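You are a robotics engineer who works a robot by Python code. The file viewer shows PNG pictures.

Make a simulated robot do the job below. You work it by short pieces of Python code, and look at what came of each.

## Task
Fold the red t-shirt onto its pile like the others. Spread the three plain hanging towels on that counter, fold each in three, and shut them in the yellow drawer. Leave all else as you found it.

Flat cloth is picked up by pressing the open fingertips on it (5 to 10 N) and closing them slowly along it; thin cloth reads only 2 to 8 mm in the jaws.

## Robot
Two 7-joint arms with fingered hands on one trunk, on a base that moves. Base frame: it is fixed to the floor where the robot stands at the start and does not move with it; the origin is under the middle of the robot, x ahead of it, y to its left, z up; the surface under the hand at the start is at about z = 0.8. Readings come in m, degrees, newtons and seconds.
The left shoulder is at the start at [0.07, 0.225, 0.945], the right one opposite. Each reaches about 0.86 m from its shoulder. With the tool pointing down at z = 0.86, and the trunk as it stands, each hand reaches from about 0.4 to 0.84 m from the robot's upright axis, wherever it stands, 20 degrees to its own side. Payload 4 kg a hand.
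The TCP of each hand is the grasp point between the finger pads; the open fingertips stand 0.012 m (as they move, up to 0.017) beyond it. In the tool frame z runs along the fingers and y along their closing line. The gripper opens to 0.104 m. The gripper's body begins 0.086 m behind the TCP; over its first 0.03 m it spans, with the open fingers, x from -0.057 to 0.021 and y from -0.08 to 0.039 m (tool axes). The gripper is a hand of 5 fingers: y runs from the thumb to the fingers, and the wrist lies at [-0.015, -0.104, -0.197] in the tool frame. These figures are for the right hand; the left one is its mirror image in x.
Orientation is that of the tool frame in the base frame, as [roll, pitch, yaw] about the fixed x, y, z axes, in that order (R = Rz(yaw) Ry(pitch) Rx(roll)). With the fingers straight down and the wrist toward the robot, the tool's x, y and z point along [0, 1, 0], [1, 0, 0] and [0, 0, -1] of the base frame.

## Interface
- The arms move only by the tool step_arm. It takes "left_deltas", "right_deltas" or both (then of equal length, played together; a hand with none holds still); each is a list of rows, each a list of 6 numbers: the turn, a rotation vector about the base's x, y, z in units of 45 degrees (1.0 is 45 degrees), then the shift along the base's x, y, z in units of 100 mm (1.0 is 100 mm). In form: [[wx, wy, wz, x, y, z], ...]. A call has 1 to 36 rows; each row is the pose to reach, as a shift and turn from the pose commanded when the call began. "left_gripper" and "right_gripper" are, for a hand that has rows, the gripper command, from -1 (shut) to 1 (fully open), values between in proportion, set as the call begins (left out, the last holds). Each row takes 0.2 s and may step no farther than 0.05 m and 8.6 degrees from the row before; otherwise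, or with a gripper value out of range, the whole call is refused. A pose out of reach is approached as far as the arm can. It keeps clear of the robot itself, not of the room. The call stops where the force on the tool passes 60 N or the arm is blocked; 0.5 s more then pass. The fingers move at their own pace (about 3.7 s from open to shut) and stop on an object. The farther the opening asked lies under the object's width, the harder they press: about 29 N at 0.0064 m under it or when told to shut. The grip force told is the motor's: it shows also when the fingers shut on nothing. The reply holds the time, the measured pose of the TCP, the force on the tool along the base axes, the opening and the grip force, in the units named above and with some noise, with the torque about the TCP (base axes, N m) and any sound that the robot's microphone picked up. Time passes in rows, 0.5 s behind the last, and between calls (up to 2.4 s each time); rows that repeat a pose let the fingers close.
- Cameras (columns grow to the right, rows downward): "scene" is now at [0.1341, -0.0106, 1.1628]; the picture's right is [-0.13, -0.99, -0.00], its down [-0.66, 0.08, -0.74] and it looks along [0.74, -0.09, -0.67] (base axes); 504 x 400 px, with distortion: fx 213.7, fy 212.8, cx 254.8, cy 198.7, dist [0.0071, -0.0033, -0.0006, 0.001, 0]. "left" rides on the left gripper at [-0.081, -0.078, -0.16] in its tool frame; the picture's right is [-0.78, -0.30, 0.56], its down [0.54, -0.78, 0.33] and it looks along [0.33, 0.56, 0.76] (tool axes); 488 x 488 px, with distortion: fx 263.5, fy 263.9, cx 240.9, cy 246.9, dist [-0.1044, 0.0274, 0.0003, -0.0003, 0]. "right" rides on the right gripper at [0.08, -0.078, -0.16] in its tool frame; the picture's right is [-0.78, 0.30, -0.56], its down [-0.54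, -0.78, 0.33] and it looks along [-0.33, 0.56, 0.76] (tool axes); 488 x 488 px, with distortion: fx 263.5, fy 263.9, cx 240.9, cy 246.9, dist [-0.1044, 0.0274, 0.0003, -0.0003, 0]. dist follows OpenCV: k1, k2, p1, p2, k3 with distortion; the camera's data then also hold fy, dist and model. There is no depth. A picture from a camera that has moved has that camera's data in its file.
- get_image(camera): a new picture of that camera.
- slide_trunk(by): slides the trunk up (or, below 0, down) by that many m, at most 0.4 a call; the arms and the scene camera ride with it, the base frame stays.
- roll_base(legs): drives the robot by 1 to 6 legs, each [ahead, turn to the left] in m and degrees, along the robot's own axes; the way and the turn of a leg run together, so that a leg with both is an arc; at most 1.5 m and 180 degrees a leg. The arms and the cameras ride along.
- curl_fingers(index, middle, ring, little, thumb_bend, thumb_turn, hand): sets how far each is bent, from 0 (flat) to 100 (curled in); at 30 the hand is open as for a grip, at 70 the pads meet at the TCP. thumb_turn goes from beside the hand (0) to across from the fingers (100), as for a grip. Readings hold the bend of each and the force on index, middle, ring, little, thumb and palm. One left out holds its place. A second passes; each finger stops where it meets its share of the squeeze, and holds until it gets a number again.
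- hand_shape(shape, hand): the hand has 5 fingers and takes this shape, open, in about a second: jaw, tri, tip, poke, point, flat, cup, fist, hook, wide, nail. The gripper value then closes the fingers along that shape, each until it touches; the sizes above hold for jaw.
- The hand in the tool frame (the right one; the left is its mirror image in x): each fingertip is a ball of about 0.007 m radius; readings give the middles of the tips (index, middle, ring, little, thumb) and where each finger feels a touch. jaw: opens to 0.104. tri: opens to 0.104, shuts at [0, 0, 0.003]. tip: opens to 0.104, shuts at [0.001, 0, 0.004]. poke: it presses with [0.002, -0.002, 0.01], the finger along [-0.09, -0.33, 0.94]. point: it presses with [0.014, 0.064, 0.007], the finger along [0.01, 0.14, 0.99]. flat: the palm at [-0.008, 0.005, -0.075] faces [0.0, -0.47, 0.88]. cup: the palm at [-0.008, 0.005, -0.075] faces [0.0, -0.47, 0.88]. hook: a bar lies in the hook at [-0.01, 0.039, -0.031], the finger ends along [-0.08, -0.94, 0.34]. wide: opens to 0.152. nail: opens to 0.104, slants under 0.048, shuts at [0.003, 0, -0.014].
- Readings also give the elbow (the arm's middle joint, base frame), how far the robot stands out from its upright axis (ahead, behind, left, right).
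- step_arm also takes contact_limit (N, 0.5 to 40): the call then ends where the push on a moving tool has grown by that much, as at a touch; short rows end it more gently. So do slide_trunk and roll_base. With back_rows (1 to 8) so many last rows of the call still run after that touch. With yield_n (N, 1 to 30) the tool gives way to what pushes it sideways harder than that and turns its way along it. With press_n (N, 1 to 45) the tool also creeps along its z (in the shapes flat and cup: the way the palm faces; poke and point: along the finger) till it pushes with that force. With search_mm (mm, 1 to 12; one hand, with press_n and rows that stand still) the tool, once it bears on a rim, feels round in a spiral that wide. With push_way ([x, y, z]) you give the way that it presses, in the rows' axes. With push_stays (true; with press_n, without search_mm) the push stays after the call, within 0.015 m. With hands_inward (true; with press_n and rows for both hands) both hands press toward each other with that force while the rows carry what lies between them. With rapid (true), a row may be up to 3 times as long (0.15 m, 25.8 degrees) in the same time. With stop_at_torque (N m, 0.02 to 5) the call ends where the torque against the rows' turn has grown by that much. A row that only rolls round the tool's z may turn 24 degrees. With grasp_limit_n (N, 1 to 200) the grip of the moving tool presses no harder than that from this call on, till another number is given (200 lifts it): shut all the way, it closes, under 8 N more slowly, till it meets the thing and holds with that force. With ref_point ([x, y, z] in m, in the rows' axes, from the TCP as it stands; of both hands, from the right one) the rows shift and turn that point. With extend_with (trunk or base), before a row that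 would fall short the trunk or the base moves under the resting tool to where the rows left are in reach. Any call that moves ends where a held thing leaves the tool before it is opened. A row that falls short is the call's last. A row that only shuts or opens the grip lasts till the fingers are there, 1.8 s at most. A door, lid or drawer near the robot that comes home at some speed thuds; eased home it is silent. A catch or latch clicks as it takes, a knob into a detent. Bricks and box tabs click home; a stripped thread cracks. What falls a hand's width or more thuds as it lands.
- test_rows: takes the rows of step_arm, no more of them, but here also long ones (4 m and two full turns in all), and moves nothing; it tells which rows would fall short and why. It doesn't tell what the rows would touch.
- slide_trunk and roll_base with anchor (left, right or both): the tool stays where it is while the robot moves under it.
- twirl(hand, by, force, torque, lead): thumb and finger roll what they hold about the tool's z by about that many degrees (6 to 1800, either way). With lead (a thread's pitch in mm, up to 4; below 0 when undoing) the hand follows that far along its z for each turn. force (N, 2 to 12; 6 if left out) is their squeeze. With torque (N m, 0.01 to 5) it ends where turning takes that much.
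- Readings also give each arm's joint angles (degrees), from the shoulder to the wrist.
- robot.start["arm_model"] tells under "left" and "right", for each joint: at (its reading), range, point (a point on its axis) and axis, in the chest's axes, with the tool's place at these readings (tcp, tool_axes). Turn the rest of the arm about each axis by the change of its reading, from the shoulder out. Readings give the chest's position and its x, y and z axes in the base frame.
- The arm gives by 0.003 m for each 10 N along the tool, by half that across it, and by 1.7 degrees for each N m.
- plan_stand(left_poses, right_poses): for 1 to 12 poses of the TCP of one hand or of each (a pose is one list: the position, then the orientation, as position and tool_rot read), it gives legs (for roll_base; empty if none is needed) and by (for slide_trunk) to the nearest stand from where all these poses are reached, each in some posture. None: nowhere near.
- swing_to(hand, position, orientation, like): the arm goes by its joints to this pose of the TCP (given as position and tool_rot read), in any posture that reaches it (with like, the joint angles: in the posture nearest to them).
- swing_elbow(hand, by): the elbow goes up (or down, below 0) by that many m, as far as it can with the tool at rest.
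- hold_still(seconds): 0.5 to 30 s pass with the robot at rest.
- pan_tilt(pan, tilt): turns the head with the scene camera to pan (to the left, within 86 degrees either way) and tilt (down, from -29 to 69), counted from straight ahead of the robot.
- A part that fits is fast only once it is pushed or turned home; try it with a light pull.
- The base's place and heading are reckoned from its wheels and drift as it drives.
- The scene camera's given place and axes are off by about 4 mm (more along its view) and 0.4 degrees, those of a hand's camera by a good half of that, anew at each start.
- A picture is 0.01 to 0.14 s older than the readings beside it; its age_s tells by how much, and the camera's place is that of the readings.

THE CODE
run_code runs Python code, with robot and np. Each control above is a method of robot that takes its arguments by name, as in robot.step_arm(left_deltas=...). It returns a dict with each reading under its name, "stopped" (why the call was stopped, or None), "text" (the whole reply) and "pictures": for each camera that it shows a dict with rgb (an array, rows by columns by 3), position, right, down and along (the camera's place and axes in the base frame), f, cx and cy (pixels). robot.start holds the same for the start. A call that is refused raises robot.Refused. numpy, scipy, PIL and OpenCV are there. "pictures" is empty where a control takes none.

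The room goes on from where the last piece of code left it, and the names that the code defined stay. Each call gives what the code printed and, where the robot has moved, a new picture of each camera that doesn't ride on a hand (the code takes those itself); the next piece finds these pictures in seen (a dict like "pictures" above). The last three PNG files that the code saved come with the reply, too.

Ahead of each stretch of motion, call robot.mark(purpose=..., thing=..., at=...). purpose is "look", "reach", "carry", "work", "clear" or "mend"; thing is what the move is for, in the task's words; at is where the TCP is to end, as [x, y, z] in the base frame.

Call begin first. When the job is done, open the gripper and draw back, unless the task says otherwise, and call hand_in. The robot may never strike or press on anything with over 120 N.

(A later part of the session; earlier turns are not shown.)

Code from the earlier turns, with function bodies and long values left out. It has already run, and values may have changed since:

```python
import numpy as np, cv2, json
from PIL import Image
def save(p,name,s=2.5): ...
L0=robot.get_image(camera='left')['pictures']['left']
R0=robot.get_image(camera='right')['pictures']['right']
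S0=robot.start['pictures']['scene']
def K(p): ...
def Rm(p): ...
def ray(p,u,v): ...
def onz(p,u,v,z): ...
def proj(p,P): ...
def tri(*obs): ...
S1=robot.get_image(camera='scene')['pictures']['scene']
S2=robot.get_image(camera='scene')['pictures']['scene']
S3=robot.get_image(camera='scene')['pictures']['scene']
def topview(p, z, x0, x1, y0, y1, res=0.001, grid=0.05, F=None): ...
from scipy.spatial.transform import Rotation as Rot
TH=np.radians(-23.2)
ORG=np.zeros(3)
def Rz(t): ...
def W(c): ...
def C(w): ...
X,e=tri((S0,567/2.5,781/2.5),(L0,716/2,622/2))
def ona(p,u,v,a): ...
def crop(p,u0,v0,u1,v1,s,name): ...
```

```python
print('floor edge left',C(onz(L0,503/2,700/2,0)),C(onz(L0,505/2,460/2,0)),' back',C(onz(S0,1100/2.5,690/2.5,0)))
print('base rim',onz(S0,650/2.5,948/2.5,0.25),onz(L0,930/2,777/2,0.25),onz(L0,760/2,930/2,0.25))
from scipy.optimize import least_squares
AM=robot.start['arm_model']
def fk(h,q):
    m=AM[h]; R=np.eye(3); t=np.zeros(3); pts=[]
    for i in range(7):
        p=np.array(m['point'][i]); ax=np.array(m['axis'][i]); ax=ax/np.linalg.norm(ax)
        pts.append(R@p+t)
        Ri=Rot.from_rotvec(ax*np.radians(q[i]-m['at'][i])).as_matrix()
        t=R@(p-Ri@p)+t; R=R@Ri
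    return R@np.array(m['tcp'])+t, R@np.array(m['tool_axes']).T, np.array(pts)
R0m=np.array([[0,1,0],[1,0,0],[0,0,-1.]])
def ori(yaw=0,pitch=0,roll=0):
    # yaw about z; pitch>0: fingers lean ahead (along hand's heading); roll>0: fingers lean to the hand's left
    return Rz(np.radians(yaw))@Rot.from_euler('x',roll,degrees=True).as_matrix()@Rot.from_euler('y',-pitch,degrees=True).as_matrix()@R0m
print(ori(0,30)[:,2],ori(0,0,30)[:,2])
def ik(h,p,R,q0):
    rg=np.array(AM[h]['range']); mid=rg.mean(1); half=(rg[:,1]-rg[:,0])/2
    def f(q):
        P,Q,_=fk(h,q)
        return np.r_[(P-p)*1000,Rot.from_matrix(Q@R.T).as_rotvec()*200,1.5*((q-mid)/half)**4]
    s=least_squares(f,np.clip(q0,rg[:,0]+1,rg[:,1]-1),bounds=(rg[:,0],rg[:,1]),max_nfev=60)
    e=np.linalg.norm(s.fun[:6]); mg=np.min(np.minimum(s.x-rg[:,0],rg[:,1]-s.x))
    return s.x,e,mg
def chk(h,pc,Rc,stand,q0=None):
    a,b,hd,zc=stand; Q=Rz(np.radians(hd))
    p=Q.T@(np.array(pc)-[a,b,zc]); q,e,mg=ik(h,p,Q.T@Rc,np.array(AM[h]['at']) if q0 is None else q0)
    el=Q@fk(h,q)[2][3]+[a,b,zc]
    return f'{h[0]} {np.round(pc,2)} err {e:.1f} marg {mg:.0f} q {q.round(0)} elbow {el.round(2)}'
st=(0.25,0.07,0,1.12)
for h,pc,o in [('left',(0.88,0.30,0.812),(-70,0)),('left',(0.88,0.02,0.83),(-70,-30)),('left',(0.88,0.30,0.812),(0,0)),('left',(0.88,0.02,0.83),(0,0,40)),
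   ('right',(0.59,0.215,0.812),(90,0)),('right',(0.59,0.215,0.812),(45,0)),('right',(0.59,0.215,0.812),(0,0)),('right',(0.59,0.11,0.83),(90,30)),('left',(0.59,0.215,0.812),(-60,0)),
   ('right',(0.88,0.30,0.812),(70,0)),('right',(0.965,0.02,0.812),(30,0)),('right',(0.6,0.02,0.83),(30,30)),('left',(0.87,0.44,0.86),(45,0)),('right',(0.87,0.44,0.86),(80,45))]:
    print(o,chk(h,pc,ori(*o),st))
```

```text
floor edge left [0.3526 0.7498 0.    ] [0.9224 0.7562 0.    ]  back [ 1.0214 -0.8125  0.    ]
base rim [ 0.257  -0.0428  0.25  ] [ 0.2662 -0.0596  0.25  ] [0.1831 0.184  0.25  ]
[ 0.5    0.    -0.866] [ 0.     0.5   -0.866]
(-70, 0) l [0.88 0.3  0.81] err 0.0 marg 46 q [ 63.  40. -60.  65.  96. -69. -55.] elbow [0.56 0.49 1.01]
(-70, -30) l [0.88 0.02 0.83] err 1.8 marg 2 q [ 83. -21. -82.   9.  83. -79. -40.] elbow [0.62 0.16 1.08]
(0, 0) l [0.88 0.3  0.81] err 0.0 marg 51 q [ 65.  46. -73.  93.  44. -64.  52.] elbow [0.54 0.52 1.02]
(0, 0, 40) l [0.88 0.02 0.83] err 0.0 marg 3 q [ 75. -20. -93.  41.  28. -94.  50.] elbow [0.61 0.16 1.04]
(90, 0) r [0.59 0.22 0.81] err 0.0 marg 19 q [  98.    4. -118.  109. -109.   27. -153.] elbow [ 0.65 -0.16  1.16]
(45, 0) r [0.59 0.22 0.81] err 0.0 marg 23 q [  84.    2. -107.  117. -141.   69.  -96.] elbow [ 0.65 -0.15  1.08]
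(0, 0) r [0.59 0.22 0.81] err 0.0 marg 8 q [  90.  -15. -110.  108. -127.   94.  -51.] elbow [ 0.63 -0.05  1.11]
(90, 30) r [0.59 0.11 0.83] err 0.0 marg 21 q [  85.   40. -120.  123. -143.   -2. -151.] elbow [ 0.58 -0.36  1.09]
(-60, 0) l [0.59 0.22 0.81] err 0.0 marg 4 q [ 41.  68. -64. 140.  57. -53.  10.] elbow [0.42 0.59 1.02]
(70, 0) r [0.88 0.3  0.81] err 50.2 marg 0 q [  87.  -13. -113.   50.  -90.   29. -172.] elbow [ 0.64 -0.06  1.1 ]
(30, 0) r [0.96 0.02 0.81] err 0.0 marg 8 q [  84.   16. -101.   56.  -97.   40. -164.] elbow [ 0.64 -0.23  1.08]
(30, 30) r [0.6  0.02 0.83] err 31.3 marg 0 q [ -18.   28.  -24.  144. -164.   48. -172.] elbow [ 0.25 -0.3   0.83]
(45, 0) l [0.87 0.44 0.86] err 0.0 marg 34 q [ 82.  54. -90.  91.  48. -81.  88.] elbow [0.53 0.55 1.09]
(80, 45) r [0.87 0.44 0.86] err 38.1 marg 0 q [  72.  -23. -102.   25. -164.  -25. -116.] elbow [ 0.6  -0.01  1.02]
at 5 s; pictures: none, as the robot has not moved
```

```python
def show(r,keys=('position','tool_rot','ft_force','gripper_width','gripper_force','finger forces','joint angles','elbow')):
    print('stopped:',r['stopped'],'clock',r['clock'])
    for h in ('left','right'):
        print(h, 'C',C(r[h+'_position']).round(4),*[f"{k}={r.get(h+'_'+k)}" for k in keys[1:]])
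    print('base',r['robot x, y, heading'],'chest',r['chest position'])
    ex=[l for l in r['text'].split('\n') if not l.startswith(('left_','right_','clock','trunk travel','robot x','stands out','chest','head pan'))]
    if ex: print('\n'.join(ex))
robot.mark(purpose='reach',thing='red t-shirt',at=list(W([0.70,0.13,1.05])))
r=robot.slide_trunk(by=0.2)
r=robot.roll_base(legs=[[0.095,0],[0.165,-23.0]])
r=robot.pan_tilt(pan=0,tilt=42)
show(r); cur=r
def shot(c='scene'): return robot.get_image(camera=c)['pictures'][c]
S4=shot(); L4=shot('left'); R4=shot('right')
save(S4,'s.png')
Image.fromarray(topview(S4,0.80,0.45,1.1,-0.3,0.8,F=W,res=0.0008)).save('t.png')
print(C([*r['robot x, y, heading'][:2],0]))
```

```text
stopped: None clock 13.1
left C [0.6837 0.1302 1.0566] tool_rot=[-179.9, -0.1, 67.0] ft_force=[0.3, -1.2, 3.0] gripper_width=0.1036 gripper_force=0.1 finger forces=[0.0, 0.1, 0.1, 0.1, 0.0, 0.0] joint angles=[105.7, 32.0, -83.1, 127.0, 72.9, -97.0, 92.8] elbow=[0.725, 0.183, 1.226]
right C [ 0.7059 -0.2663  1.0846] tool_rot=[180.0, 0.0, 67.0] ft_force=[0.5, 0.6, -0.7] gripper_width=0.1036 gripper_force=0.1 finger forces=[0.0, 0.0, 0.0, 0.0, 0.0, 0.0] joint angles=[55.8, 68.4, -20.1, 123.4, -107.3, 101.1, -141.1] elbow=[0.219, -0.593, 1.089]
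base [0.256, -0.0323, -23.0] chest [0.2545, -0.0335, 1.1453]
[0.248  0.0712 0.    ]
at 13 s; pictures: scene, s.png, t.png
```

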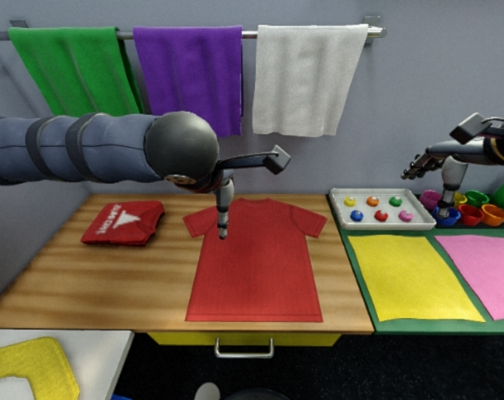

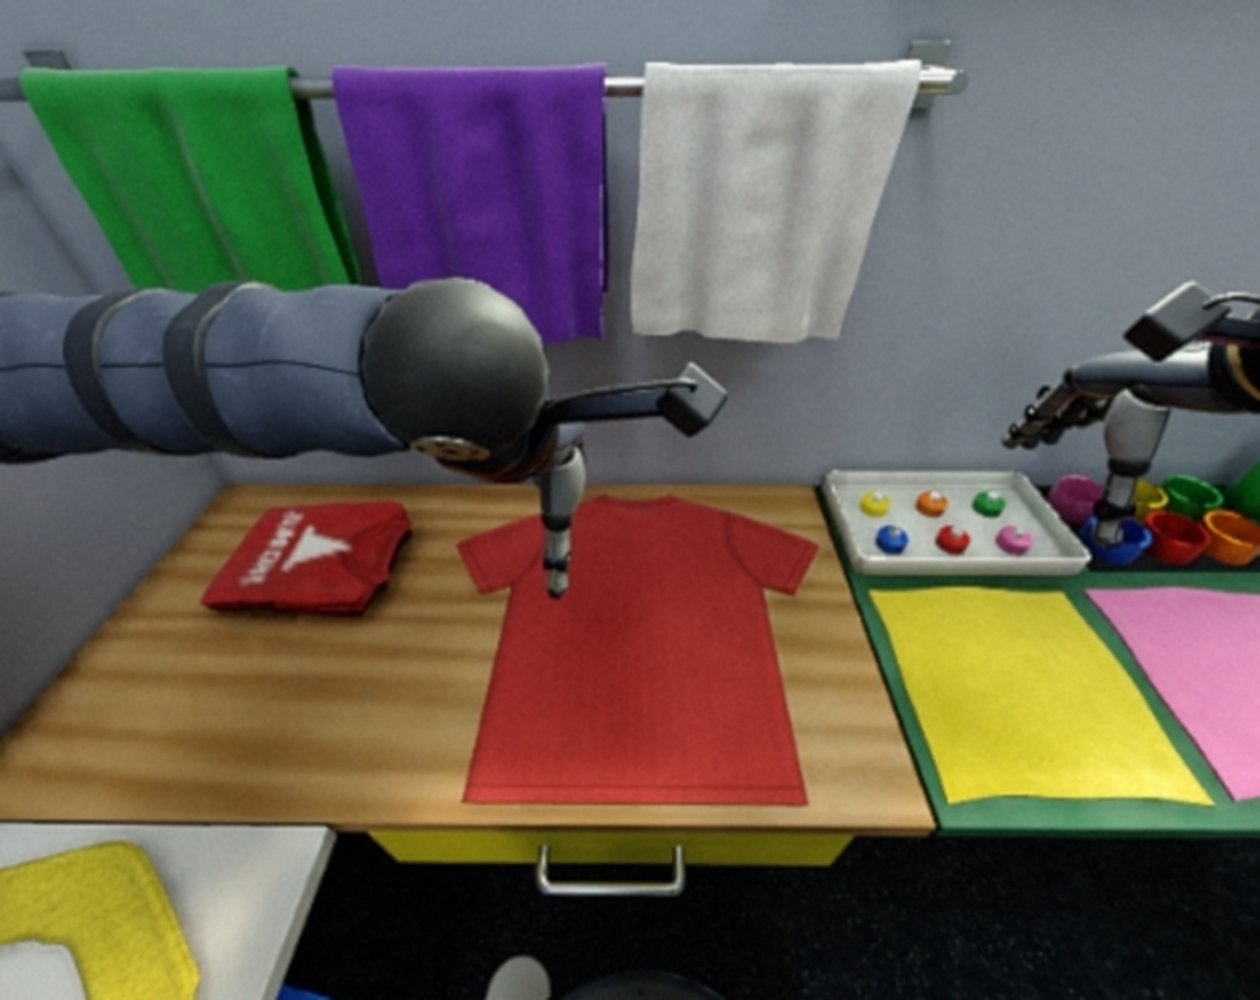

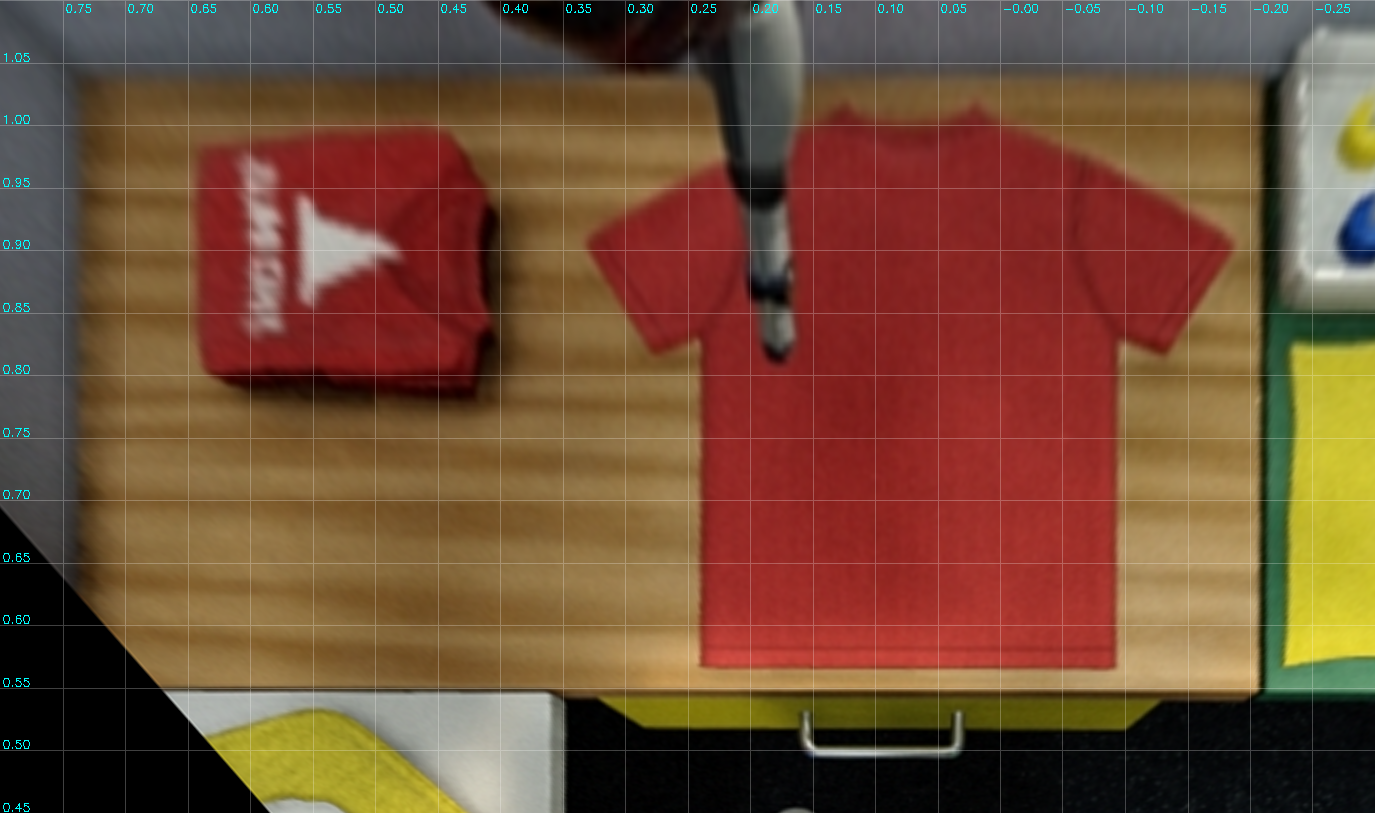

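```python
s=2.5
for nm,a,b in [('nearleft',(203/s,601/s),(110.6,133.1)),('farleft',(268/s,508/s),(126.3,82.5)),('farright',(398/s,502/s),(180.6,36.3)),('peak',(351/s,547/s),(161,71))]:
    X,e=tri((S4,*a),(L0,*b)); print(nm,C(X),e)
for nm,a,b in [('white TL',(646,63),(780,371)),('white TR',(920,61),(956,364)),('white BL',(633,333),(768,531)),('white BR',(838,339),(941,541)),('purple TR',(605,64),(754,374)),('purple TL',(334,67),(608,380)),('purple BR',(601,337),(744,532)),('green TR',(291,67),(587,383)),('green TL',(22,70),(462,387)),('hemR',(806,804),(961,992))]:
    X,e=tri((S4,a[0]/s,a[1]/s),(S1,b[0]/s,b[1]/s)); print(nm,C(X),e)
save(L4,'l.png',2); save(R4,'r.png',2)
Image.fromarray(topview(L4,0.80,0.45,1.1,-0.3,0.8,F=W,res=0.0008)).save('t.png')
```

```text
nearleft [0.7735 0.6005 0.8359] [0.0053, 0.0053]
farleft [0.9347 0.5991 0.8415] [0.0025, 0.0025]
farright [0.9562 0.4227 0.8344] [0.0019, 0.0019]
peak [0.8641 0.4569 0.836 ] [0.0046, 0.0046]
white TL [0.9349 0.0647 1.3345] [0.0006, 0.0006]
white TR [ 0.9427 -0.1579  1.3351] [0.0, 0.0]
white BL [0.9433 0.0764 1.1022] [0.0008, 0.0008]
white BR [ 0.9343 -0.1491  1.0994] [0.0, 0.0]
purple TR [0.945  0.0997 1.3333] [0.0023, 0.0023]
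purple TL [0.9544 0.3275 1.3325] [0.0032, 0.0032]
purple BR [0.9383 0.1112 1.0999] [0.0005, 0.0005]
green TR [0.9703 0.3706 1.3314] [0.0023, 0.0023]
green TL [0.971  0.6068 1.3313] [0.0033, 0.0033]
hemR [ 0.5624 -0.0878  0.8095] [0.0008, 0.0008]
at 13 s; pictures: l.png, r.png, t.png
```

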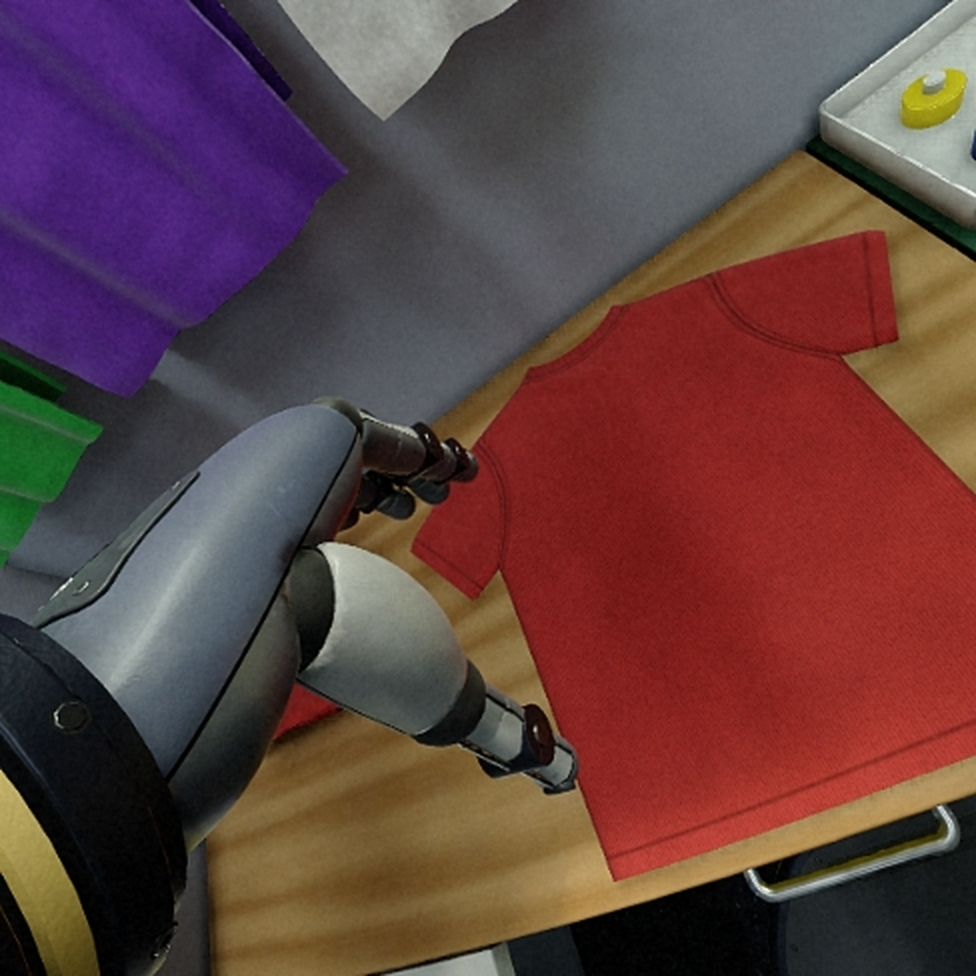

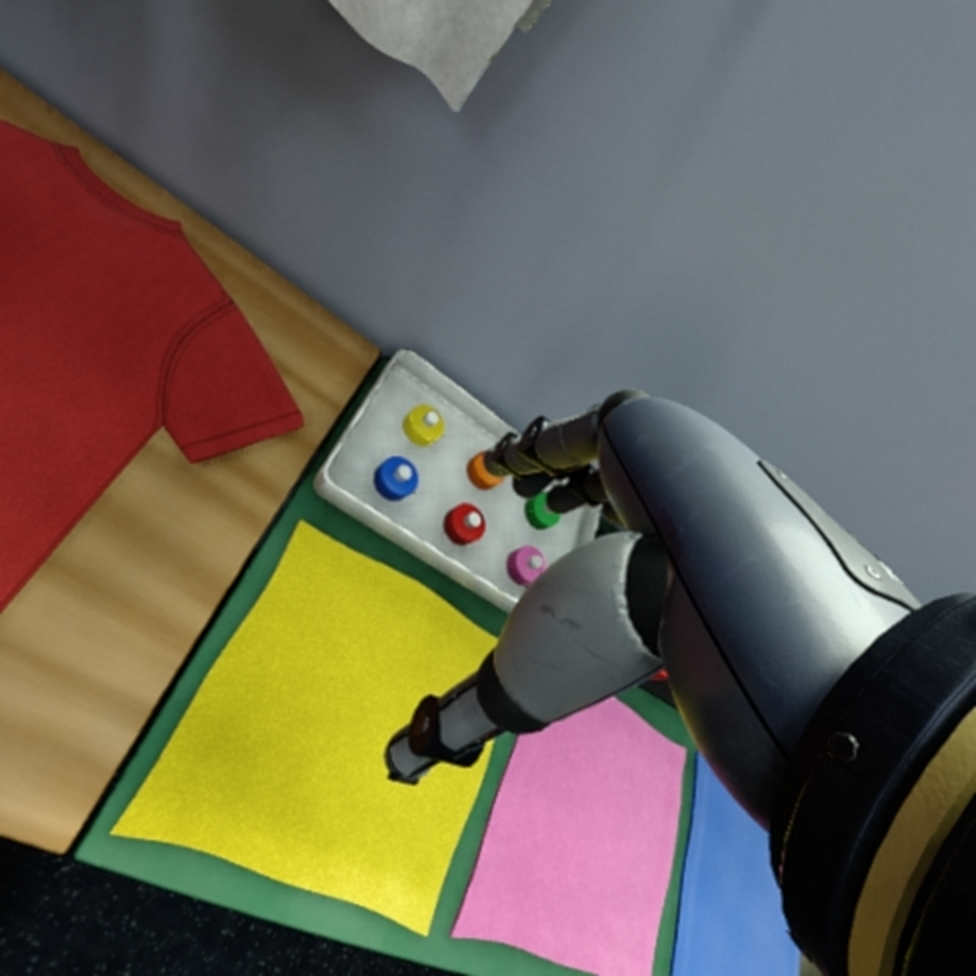

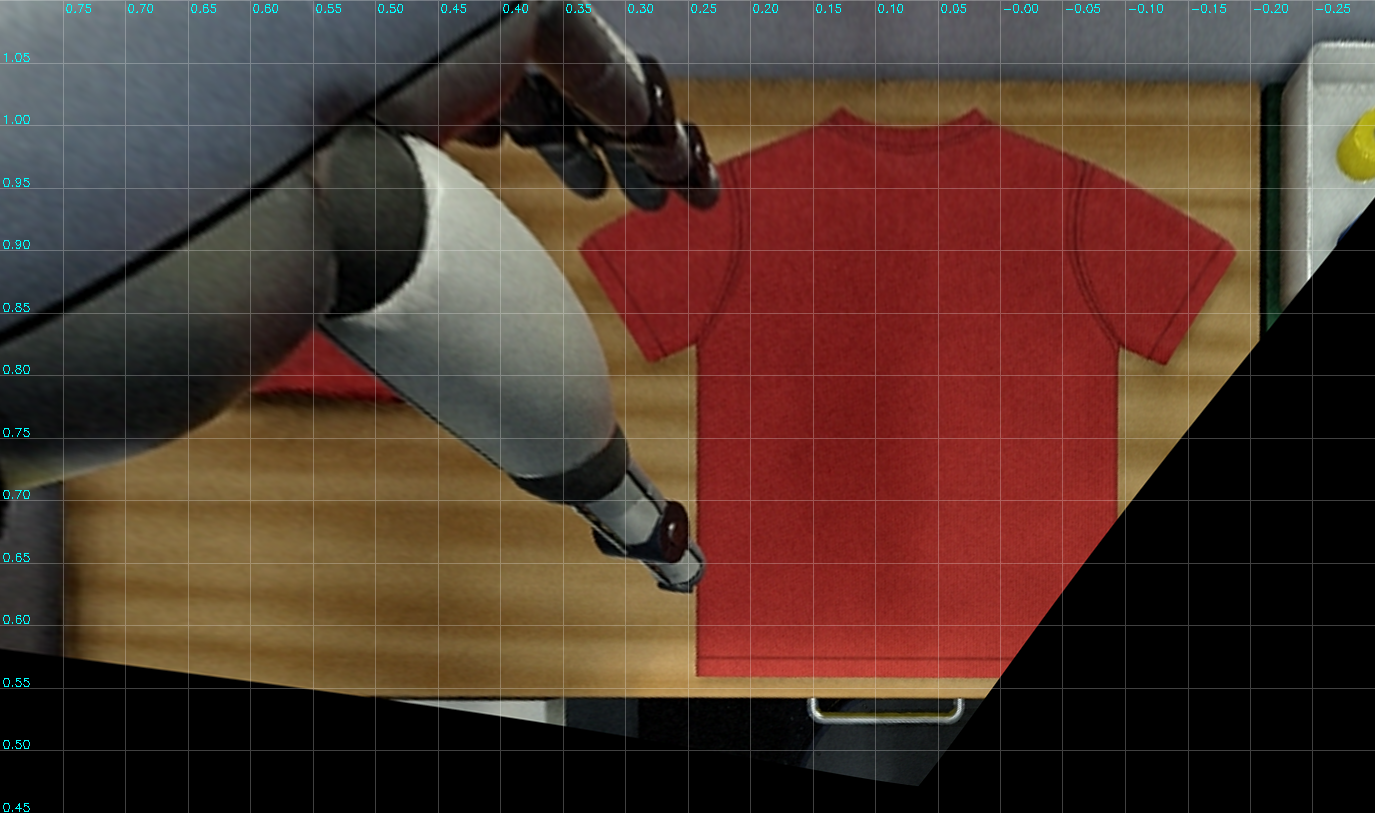

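```python
from scipy.interpolate import PchipInterpolator
from scipy.spatial.transform import RotationSpline, Slerp
def pose(h,r=None):
    r=r or cur
    return C(r[h+'_position']), Rz(TH).T@Rot.from_euler('xyz',r[h+'_tool_rot'],degrees=True).as_matrix()
def ypr(R):
    e=Rot.from_matrix(R@R0m.T).as_euler('ZXY',degrees=True); return np.array([e[0],-e[2],e[1]])
def asR(o): 
    o=np.asarray(o,float); return o if o.shape==(3,3) else ori(*o)
def path(h,wps,n,ease=True,start=None):
    # wps: (t in 0..1, pos, ori or None) in the counter frame
    p0,Q0=start or pose(h)
    ts=[0]+[w[0] for w in wps]; P=[p0]; Q=[Q0]
    for w in wps:
        P.append(P[-1] if w[1] is None else np.array(w[1],float)); Q.append(Q[-1] if w[2] is None else asR(w[2]))
    s=np.arange(1,n+1)/n
    if ease: s=0.5*s+0.5*(0.5-0.5*np.cos(np.pi*s))
    s=np.clip(s,0,1)
    pp=PchipInterpolator(ts,np.array(P))(s); qq=Slerp(ts,Rot.from_matrix(Q))(s).as_matrix()
    return list(zip(pp,qq))
def rows(h,ps):
    p0,Q0=pose(h); A=Rz(TH); out=[]
    for p,Q in ps:
        out.append([*map(float,A@Rot.from_matrix(Q@Q0.T).as_rotvec()/np.radians(45)),*map(float,A@(p-p0)*10)])
    return out
def maxstep(h,ps):
    a=[pose(h)]+ps
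    return max(np.linalg.norm(a[i+1][0]-a[i][0]) for i in range(len(ps))), max(np.degrees(Rot.from_matrix(a[i+1][1]@a[i][1].T).magnitude()) for i in range(len(ps)))
def build(L,R,n,ease=True,vmax=0.045,wmax=8.0,hold=0):
    while True:
        ps={h:path(h,w,n,ease) for h,w in (('left',L),('right',R)) if w is not None}
        ms=[maxstep(h,p) for h,p in ps.items()]
        if all(m[0]<=vmax and m[1]<=wmax for m in ms) or n>=36: break
        n+=1
    return {h+'_deltas':rows(h,p+[p[-1]]*hold) for h,p in ps.items()}
def G(w): return float(np.clip(w/0.104*2-1,-1,1))
def go(L=None,R=None,n=6,gl=None,gr=None,ease=True,vmax=0.045,hold=0,quiet=False,**kw):
    global cur
    a=build(L,R,n,ease,vmax,hold=hold)
    if gl is not None: a['left_gripper']=G(gl)
    if gr is not None: a['right_gripper']=G(gr)
    cur=robot.step_arm(**a,**kw)
    if not quiet: st()
    return cur
def st(r=None):
    r=r or cur
    print('stopped:',r['stopped'],'clock',r['clock'])
    for h in ('left','right'):
        p,Q=pose(h,r)
        print(' ',h,p.round(4),'ypr',ypr(Q).round(1),'F',(np.array(r[h+'_ft_force'])@Rz(TH)).round(1),'w',r[h+'_gripper_width'],'gf',r[h+'_gripper_force'],'ff',r[h+'_finger forces'],'\n      q',r[h+'_joint angles'],'elb',C(r[h+'_elbow']).round(2))
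    ex=[l for l in r['text'].split('\n') if not l.startswith(('left_','right_','clock','trunk travel','robot x','stands out','chest','head pan'))]
    if ex: print('\n'.join(ex))
def test(L=None,R=None):
    # L,R: lists of (pos,ori)
    a={h+'_deltas':rows(h,[(np.array(p,float),asR(o)) for p,o in w]) for h,w in (('left',L),('right',R)) if w is not None}
    print(robot.test_rows(**a)['text'])
def mark(p,t,at): robot.mark(purpose=p,thing=t,at=[float(x) for x in W(at)])
print(ypr(ori(30,20,10)))
test(L=[((0.80,0.27,0.93),(-40,)),((0.878,0.285,0.83),(-70,)),((0.878,0.285,0.812),(-70,)),((0.885,0.165,0.90),(-75,)),((0.885,0.055,0.83),(-80,-15))],
     R=[((0.62,0.0,0.95),(45,)),((0.578,0.21,0.83),(90,)),((0.578,0.21,0.812),(90,)),((0.578,0.17,0.84),(90,20)),((0.578,0.13,0.83),(90,40))])
```

```text
[30. 20. 10.]
every row is in reach
left fingertips at the last pose, as now bent (base frame): [[0.817, -0.35, 0.812], [0.833, -0.355, 0.811], [0.849, -0.361, 0.815], [0.863, -0.366, 0.834], [0.848, -0.242, 0.843]]
right fingertips at the last pose, as now bent (base frame): [[0.595, -0.063, 0.865], [0.611, -0.068, 0.865], [0.626, -0.077, 0.868], [0.634, -0.096, 0.881], [0.565, -0.148, 0.791]]
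at 13 s; pictures: scene
```

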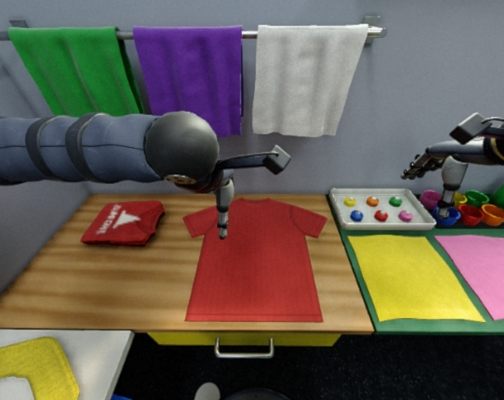

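```python
mark('reach','red t-shirt',[0.876,0.284,0.835])
go(L=[(0.55,(0.82,0.255,0.93),(-45,)),(1,(0.876,0.284,0.835),(-70,))],R=[(0.55,(0.62,0.05,0.94),(50,)),(1,(0.578,0.21,0.835),(90,))],n=18,gl=0.04,gr=0.04)
def tips(h,r=None):
    r=r or cur; p,Q=pose(h,r); return np.array(r[h+'_fingertips'])@Q.T+p
print(tips('left')); print(tips('right'))
def hands(name='h.png',s=1.5):
    global Lc,Rc
    Lc=shot('left'); Rc=shot('right')
    save(np.hstack([Lc['rgb'],Rc['rgb']]),name,s)
hands()
```

```text
stopped: None clock 17.2
  left [0.8758 0.284  0.8344] ypr [-69.9   0.4   0. ] F [ 1.8 -1.6  2.4] w 0.0399 gf 0.1 ff [0.0, 0.1, 0.1, 0.1, 0.0, 0.0] 
      q [73.4, 41.4, -81.3, 66.7, 109.9, -58.5, -55.6] elb [0.57 0.5  1.07]
  right [0.5781 0.2103 0.835 ] ypr [89.9 -0.1  0. ] F [1.5 0.3 0.1] w 0.0389 gf 0.0 ff [0.0, 0.0, 0.1, 0.1, 0.0, 0.0] 
      q [63.3, 11.8, -85.6, 111.1, -119.6, 61.2, -172.3] elb [ 0.61 -0.2   1.  ]
left joints allow a turn about the tool's z of: [50.0, -200.0]
right joints allow a turn about the tool's z of: [120.0, 0.0]
[[0.88   0.2562 0.8304]
 [0.8957 0.2616 0.8302]
 [0.9107 0.2676 0.8345]
 [0.9245 0.2703 0.8466]
 [0.8663 0.31   0.8309]]
[[0.572  0.2371 0.8313]
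 [0.5893 0.2371 0.8311]
 [0.6053 0.2374 0.835 ]
 [0.621  0.2386 0.8475]
 [0.5778 0.1823 0.8319]]
at 17 s; pictures: scene, h.png
```

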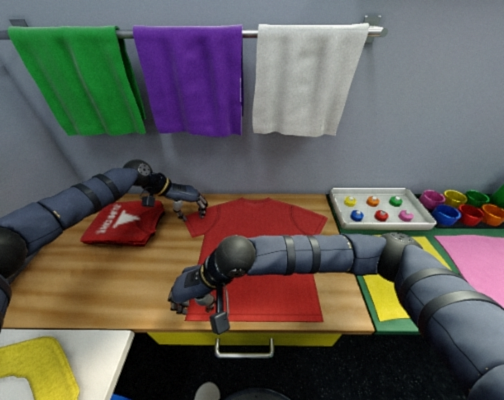

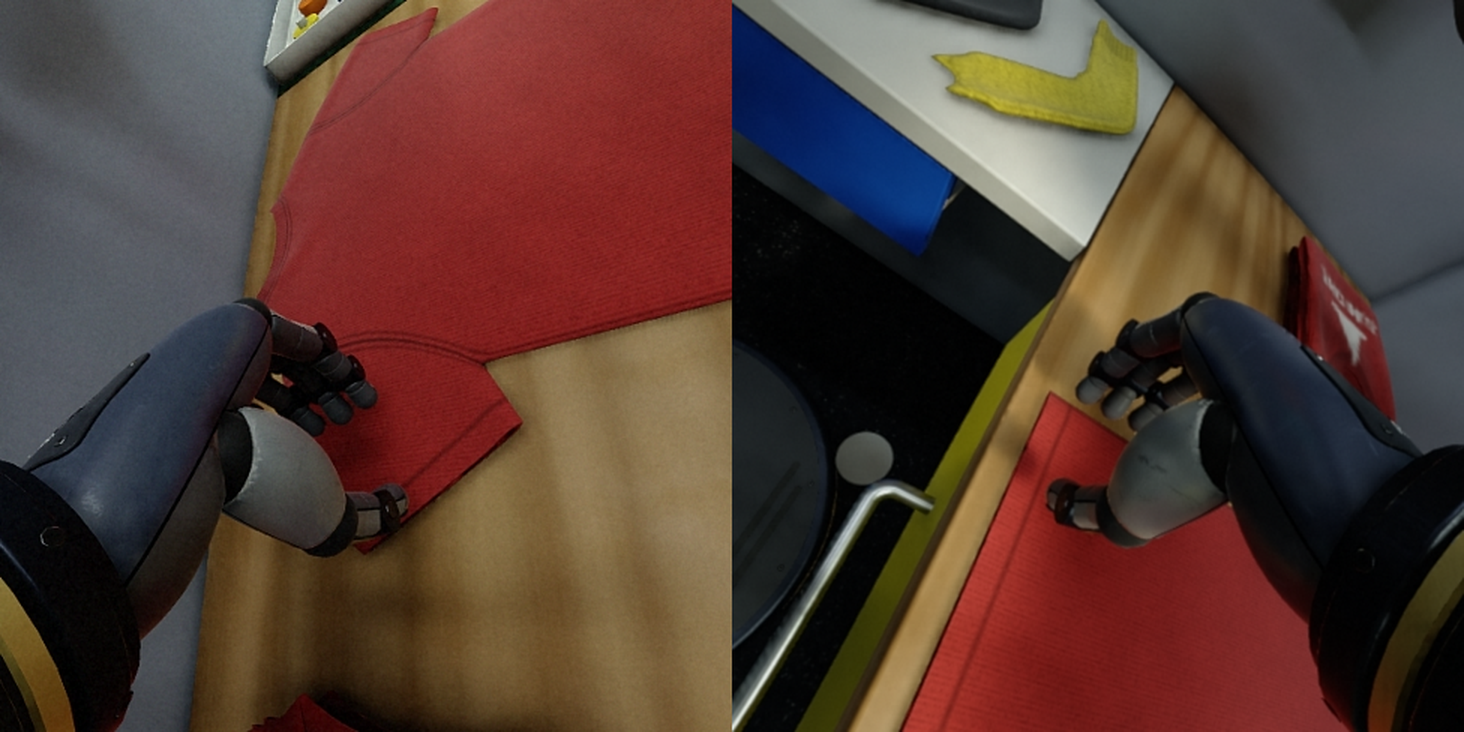

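```python
def cz(p,u,v,z=0.803): return C(onz(p,u,v,z)).round(4)
print('cuff',cz(Lc,521/1.5,423/1.5),cz(Lc,365/1.5,553/1.5),'hem corner',cz(Rc,(1052-732)/1.5,391/1.5))
go(L=[(1,(0.876,0.284,0.819),(-70,))],R=[(1,(0.578,0.21,0.819),(90,))],n=3)
def still(hs=('left','right'),n=4,gl=None,gr=None,quiet=False,**kw):
    global cur
    a={h+'_deltas':[[0.]*6]*n for h in hs}
    if gl is not None: a['left_gripper']=G(gl)
    if gr is not None: a['right_gripper']=G(gr)
    cur=robot.step_arm(**a,**kw)
    if not quiet: st()
still(n=4,press_n=6)
hands()
```

```text
cuff [0.8086 0.277  0.803 ] [0.8986 0.3333 0.803 ] hem corner [0.5621 0.2426 0.803 ]
stopped: None clock 18.3
  left [0.8761 0.2839 0.8198] ypr [-69.9  -0.1   0.1] F [ 0.3 -0.4  3.1] w 0.0399 gf 0.1 ff [0.1, 0.0, 0.0, 0.0, 0.0, 0.0] 
      q [72.2, 40.6, -81.6, 65.5, 109.4, -57.5, -56.6] elb [0.57 0.5  1.07]
  right [0.578  0.2097 0.8188] ypr [89.8 -0.1  0. ] F [ 1.   0.9 -0.6] w 0.0389 gf 0.1 ff [0.1, 0.1, 0.0, 0.0, 0.0, 0.1] 
      q [63.4, 12.2, -88.6, 110.0, -120.7, 58.1, -171.9] elb [ 0.61 -0.2   1.  ]
left joints allow a turn about the tool's z of: [50.0, -200.0]
right joints allow a turn about the tool's z of: [90.0, 0.0]
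stopped: None clock 19.4
  left [0.8757 0.2839 0.8168] ypr [-69.9  -0.1   0.2] F [ 0.8 -1.4  2.2] w 0.0399 gf 0.0 ff [0.0, 0.0, 0.0, 0.0, 0.0, 0.1] 
      q [71.8, 40.5, -81.5, 65.2, 109.4, -57.3, -56.9] elb [0.57 0.49 1.07]
  right [0.5775 0.2101 0.8131] ypr [89.8 -0.   0. ] F [2.2 0.8 7.7] w 0.0393 gf 0.1 ff [0.0, 0.1, 0.0, 0.0, 0.0, 0.0] 
      q [62.9, 12.2, -89.1, 109.5, -121.3, 57.4, -172.3] elb [ 0.61 -0.2   1.  ]
left joints allow a turn about the tool's z of: [40.0, -200.0]
right joints allow a turn about the tool's z of: [90.0, 0.0]
at 20 s; pictures: scene, h.png
```

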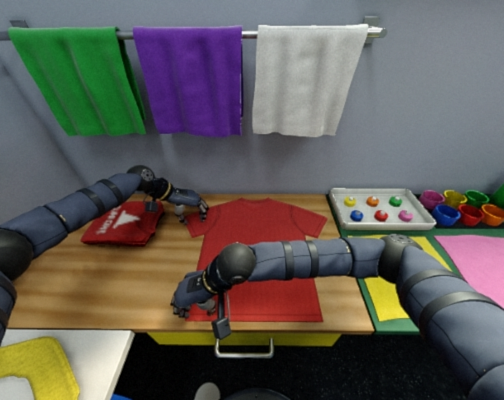

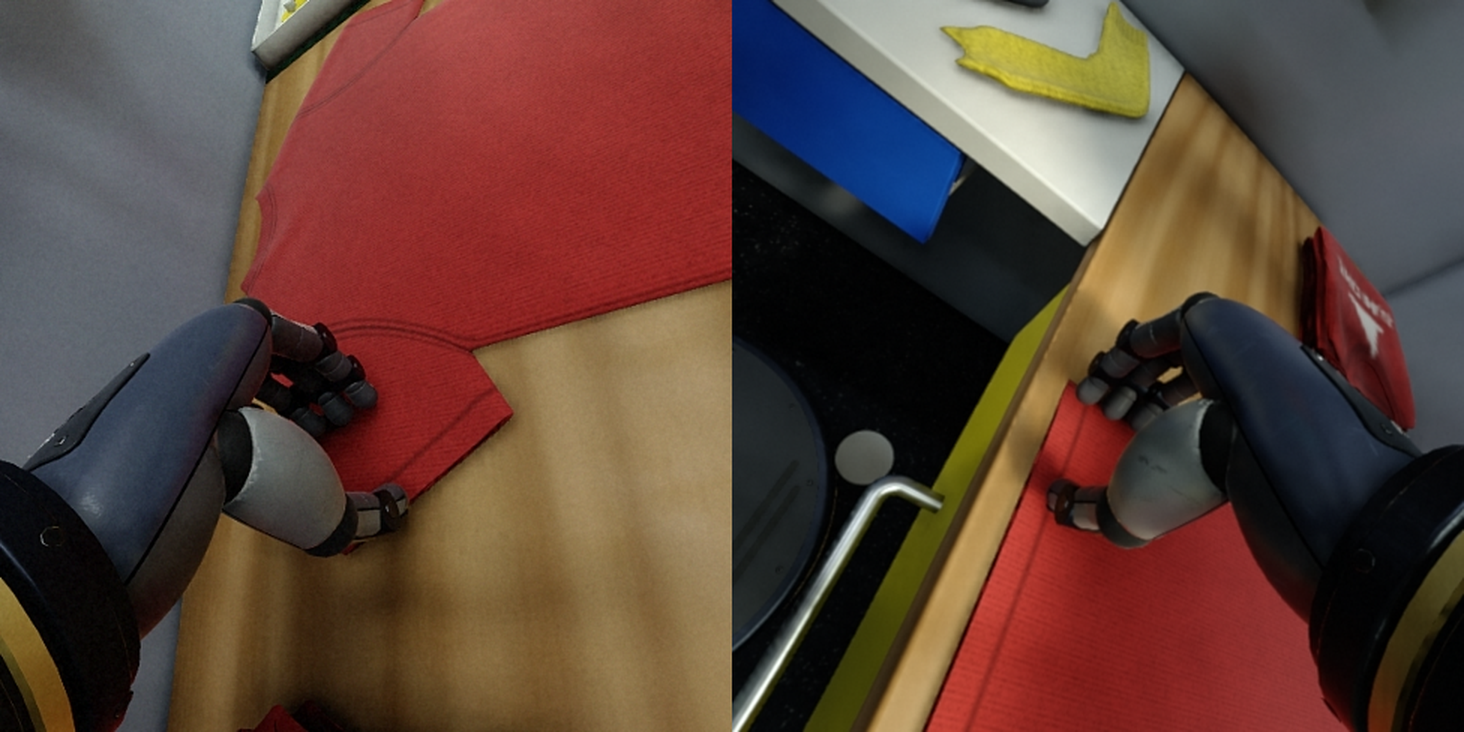

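```python
go(L=[(1,(0.876,0.284,0.8125),(-70,))],n=2)
still(n=10,gl=0,gr=0,press_n=7)
hands()
```

```text
stopped: None clock 20.4
  left [0.8763 0.284  0.8137] ypr [-70.4  -0.3  -0.3] F [-0.1 -1.6  4.1] w 0.0399 gf 0.0 ff [0.0, 0.0, 0.0, 0.0, 0.0, 0.0] 
      q [71.6, 39.8, -81.3, 63.8, 109.8, -58.1, -58.0] elb [0.57 0.49 1.06]
  right [0.5775 0.21   0.8124] ypr [89.8 -0.   0. ] F [1.5 0.3 6.6] w 0.0419 gf 14.2 ff [0.1, 0.1, 0.1, 0.0, 0.0, 0.0] 
      q [62.8, 12.2, -89.1, 109.5, -121.3, 57.3, -172.3] elb [ 0.61 -0.2   1.  ]
left joints allow a turn about the tool's z of: [40.0, -200.0]
stopped: None clock 24.5
  left [0.8762 0.2839 0.8141] ypr [-70.3  -0.2  -0.2] F [ 1.4 -1.   7.7] w 0.0 gf 29.5 ff [0.0, 0.0, 0.0, 0.1, 0.0, 0.1] 
      q [71.5, 39.8, -81.2, 63.7, 109.8, -58.1, -58.0] elb [0.57 0.49 1.06]
  right [0.5773 0.2107 0.8132] ypr [89.8  0.3 -0.1] F [0.6 1.1 5.6] w 0.0007 gf 28.7 ff [0.0, 0.0, 0.0, 0.1, 0.0, 0.0] 
      q [62.9, 12.2, -89.1, 109.5, -121.3, 57.1, -172.4] elb [ 0.61 -0.2   1.  ]
left joints allow a turn about the tool's z of: [40.0, -200.0]
right joints allow a turn about the tool's z of: [90.0, 0.0]
at 25 s; pictures: scene, h.png
```

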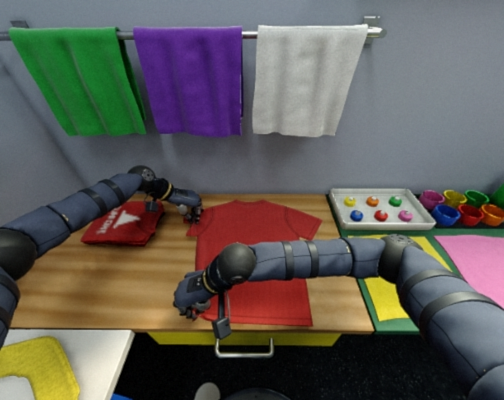

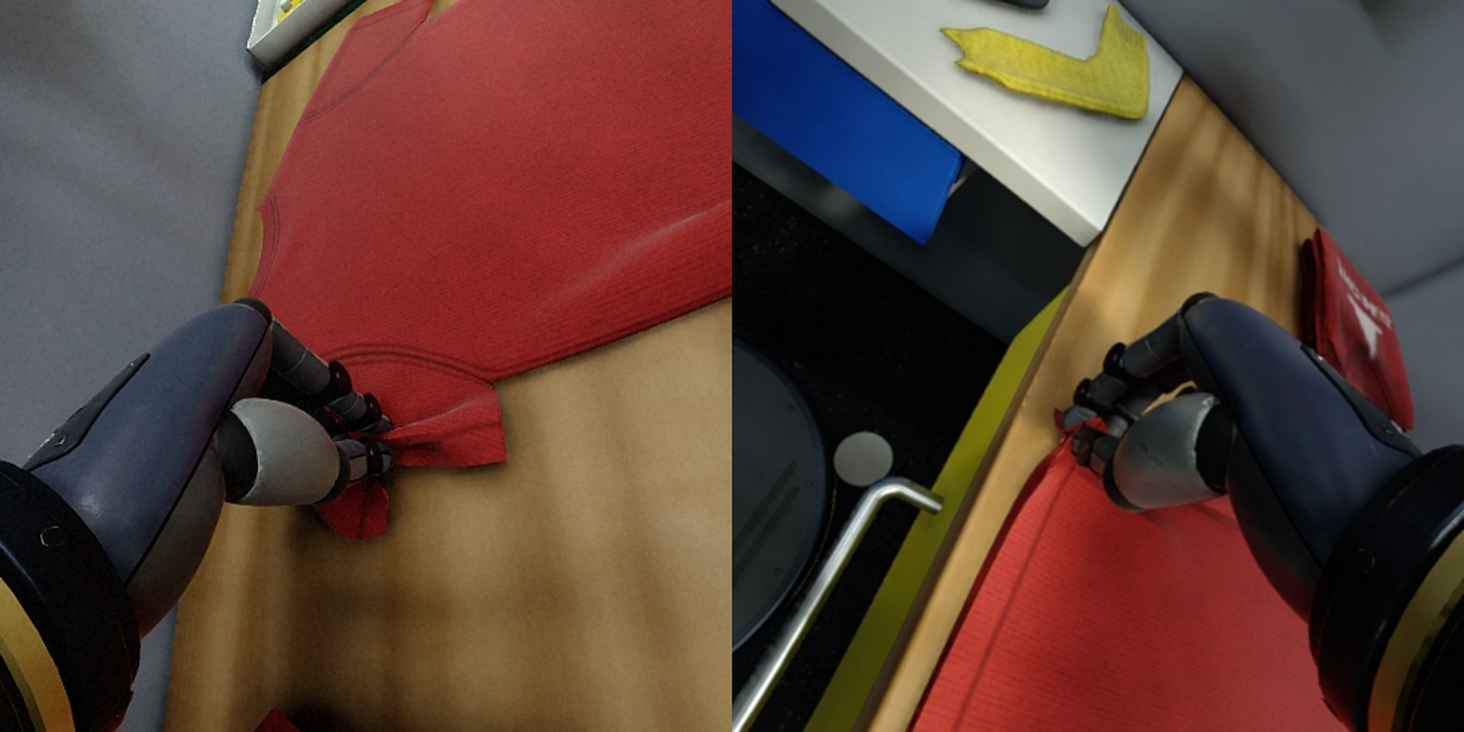

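```python
def top(p=None,name='t.png',z=0.802,box=(0.48,1.08,-0.25,0.70),res=0.0008):
    global Sc
    if p is None: Sc=p=shot()
    Image.fromarray(topview(p,z,*box,F=W,res=res)).save(name)
def zoom(name='z.png',s=4):
    a=Lc['rgb'][215:385,170:340]; b=Rc['rgb'][215:385,148:318]; save(np.hstack([a,b]),name,s)
top(); zoom()
```

```text
at 25 s; pictures: t.png, z.png
```

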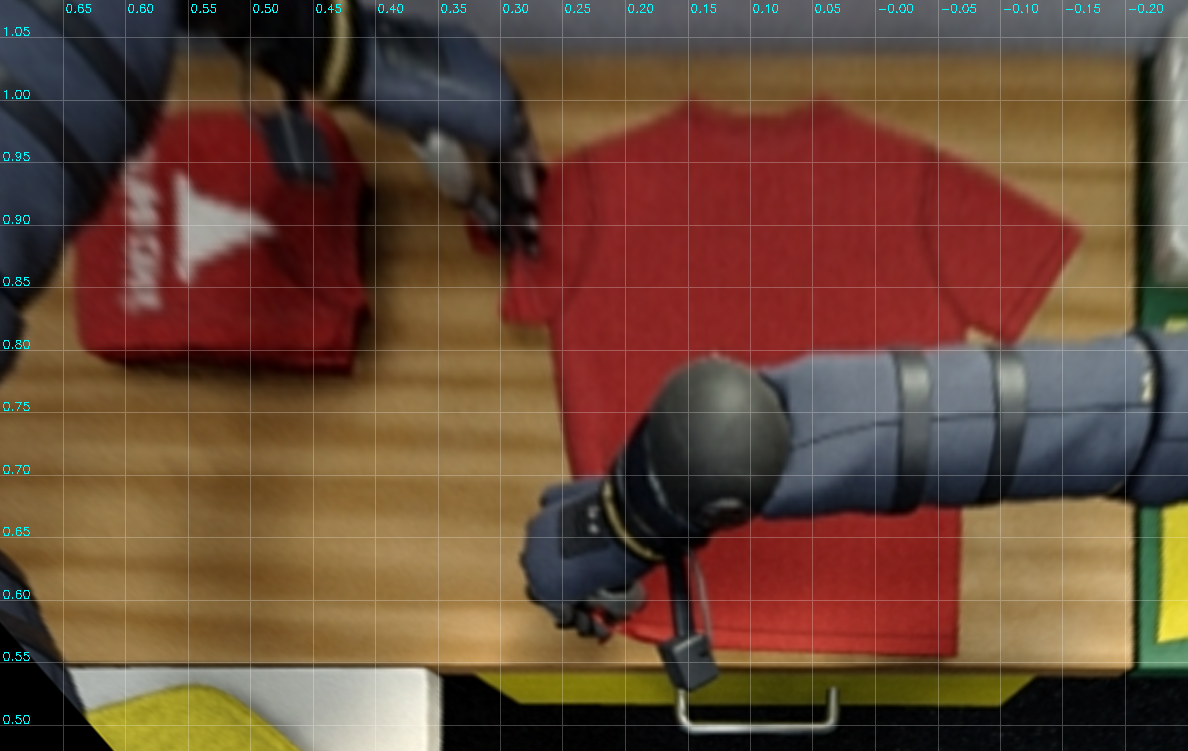

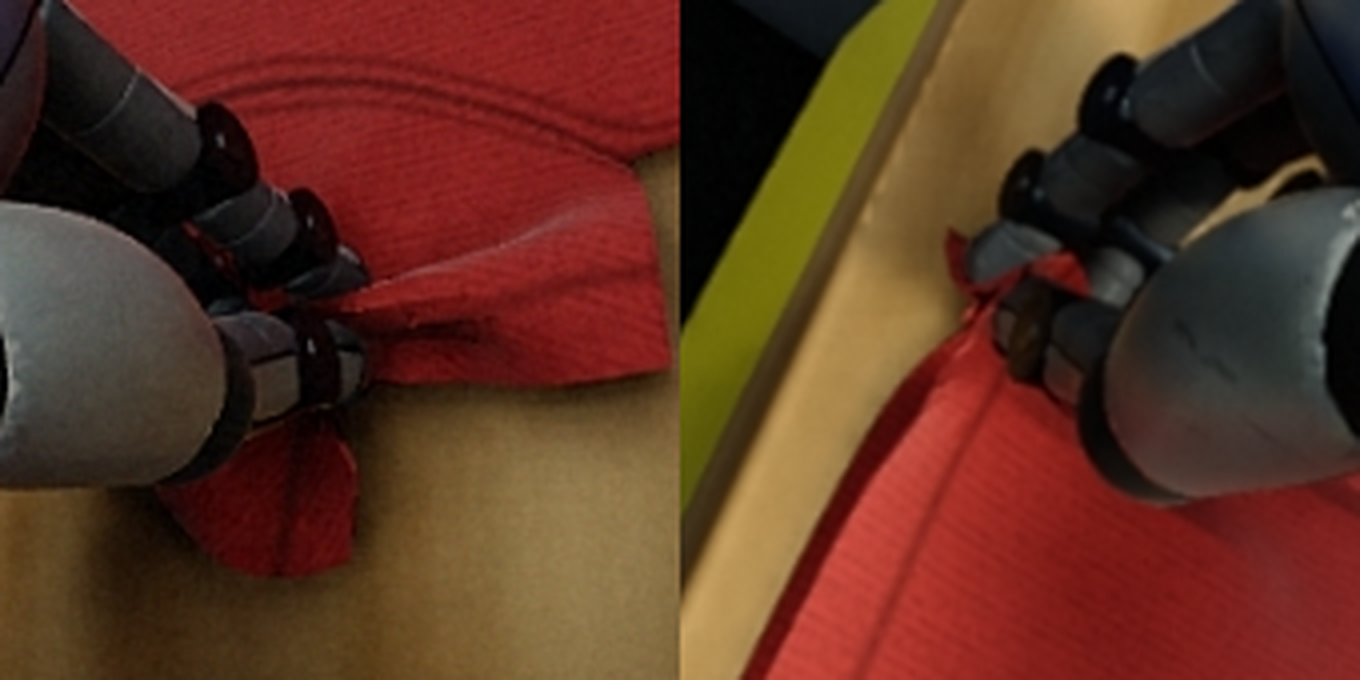

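```python
test(L=[((0.877,0.25,0.87),(-74,)),((0.878,0.188,0.89),(-80,-5)),((0.878,0.09,0.83),(-90,-15))],R=[((0.578,0.205,0.83),(85,10)),((0.578,0.18,0.842),(85,25)),((0.575,0.15,0.83),(85,40))])
print(chk('left',(0.878,0.09,0.83),ori(-90,-15),(0.248,0.071,0.2,1.145),cur['left_joint angles']))
print(chk('left',(0.878,0.09,0.83),ori(-85,-10),(0.248,0.071,0.2,1.145),cur['left_joint angles']))
```

```text
every row is in reach
left fingertips at the last pose, as now bent (base frame): [[0.834, -0.265, 0.82], [0.855, -0.268, 0.822], [0.868, -0.273, 0.826], [0.88, -0.285, 0.837], [0.845, -0.257, 0.824]]
right fingertips at the last pose, as now bent (base frame): [[0.586, -0.079, 0.829], [0.602, -0.086, 0.829], [0.613, -0.101, 0.827], [0.623, -0.113, 0.838], [0.589, -0.09, 0.827]]
l [0.88 0.09 0.83] err 0.0 marg 30 q [ 76.   7. -80.  46.  92. -73. -55.] elbow [0.64 0.32 1.07]
l [0.88 0.09 0.83] err 0.0 marg 33 q [ 74.  10. -76.  51.  91. -70. -50.] elbow [0.63 0.34 1.06]
at 25 s; pictures: scene
```

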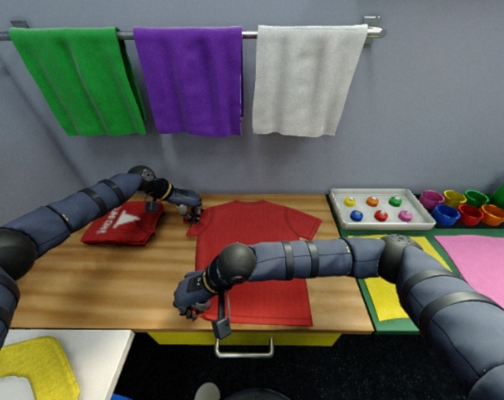

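```python
mark('work','red t-shirt',[0.878,0.09,0.83])
go(L=[(0.3,(0.877,0.25,0.865),(-74,)),(0.6,(0.877,0.18,0.882),(-80,-8)),(1,(0.877,0.09,0.83),(-90,-20))],
   R=[(0.3,(0.578,0.205,0.832),(85,10)),(0.6,(0.577,0.183,0.845),(85,25)),(1,(0.574,0.15,0.83),(85,40))],n=14)
hands(); top()
```

```text
stopped: None clock 27.8
  left [0.8766 0.0898 0.826 ] ypr [-89.8 -20.3   0.1] F [ 0.8 -1.5  1.4] w 0.0 gf 29.2 ff [0.1, 0.1, 0.1, 0.0, 0.0, 0.0] 
      q [81.0, 4.3, -91.7, 43.8, 98.8, -71.4, -53.2] elb [0.64 0.3  1.09]
  right [0.5744 0.1488 0.8267] ypr [85.4 39.8 -0.3] F [ 1.1 -0.2  1.2] w 0.0003 gf 28.3 ff [0.1, 0.0, 0.0, 0.0, 0.1, 0.1] 
      q [55.3, 40.8, -99.0, 119.2, -143.5, 0.3, -166.2] elb [ 0.53 -0.35  0.99]
left joints allow a turn about the tool's z of: [10.0, -150.0]
right joints allow a turn about the tool's z of: [60.0, -60.0]
at 28 s; pictures: scene, h.png, t.png
```

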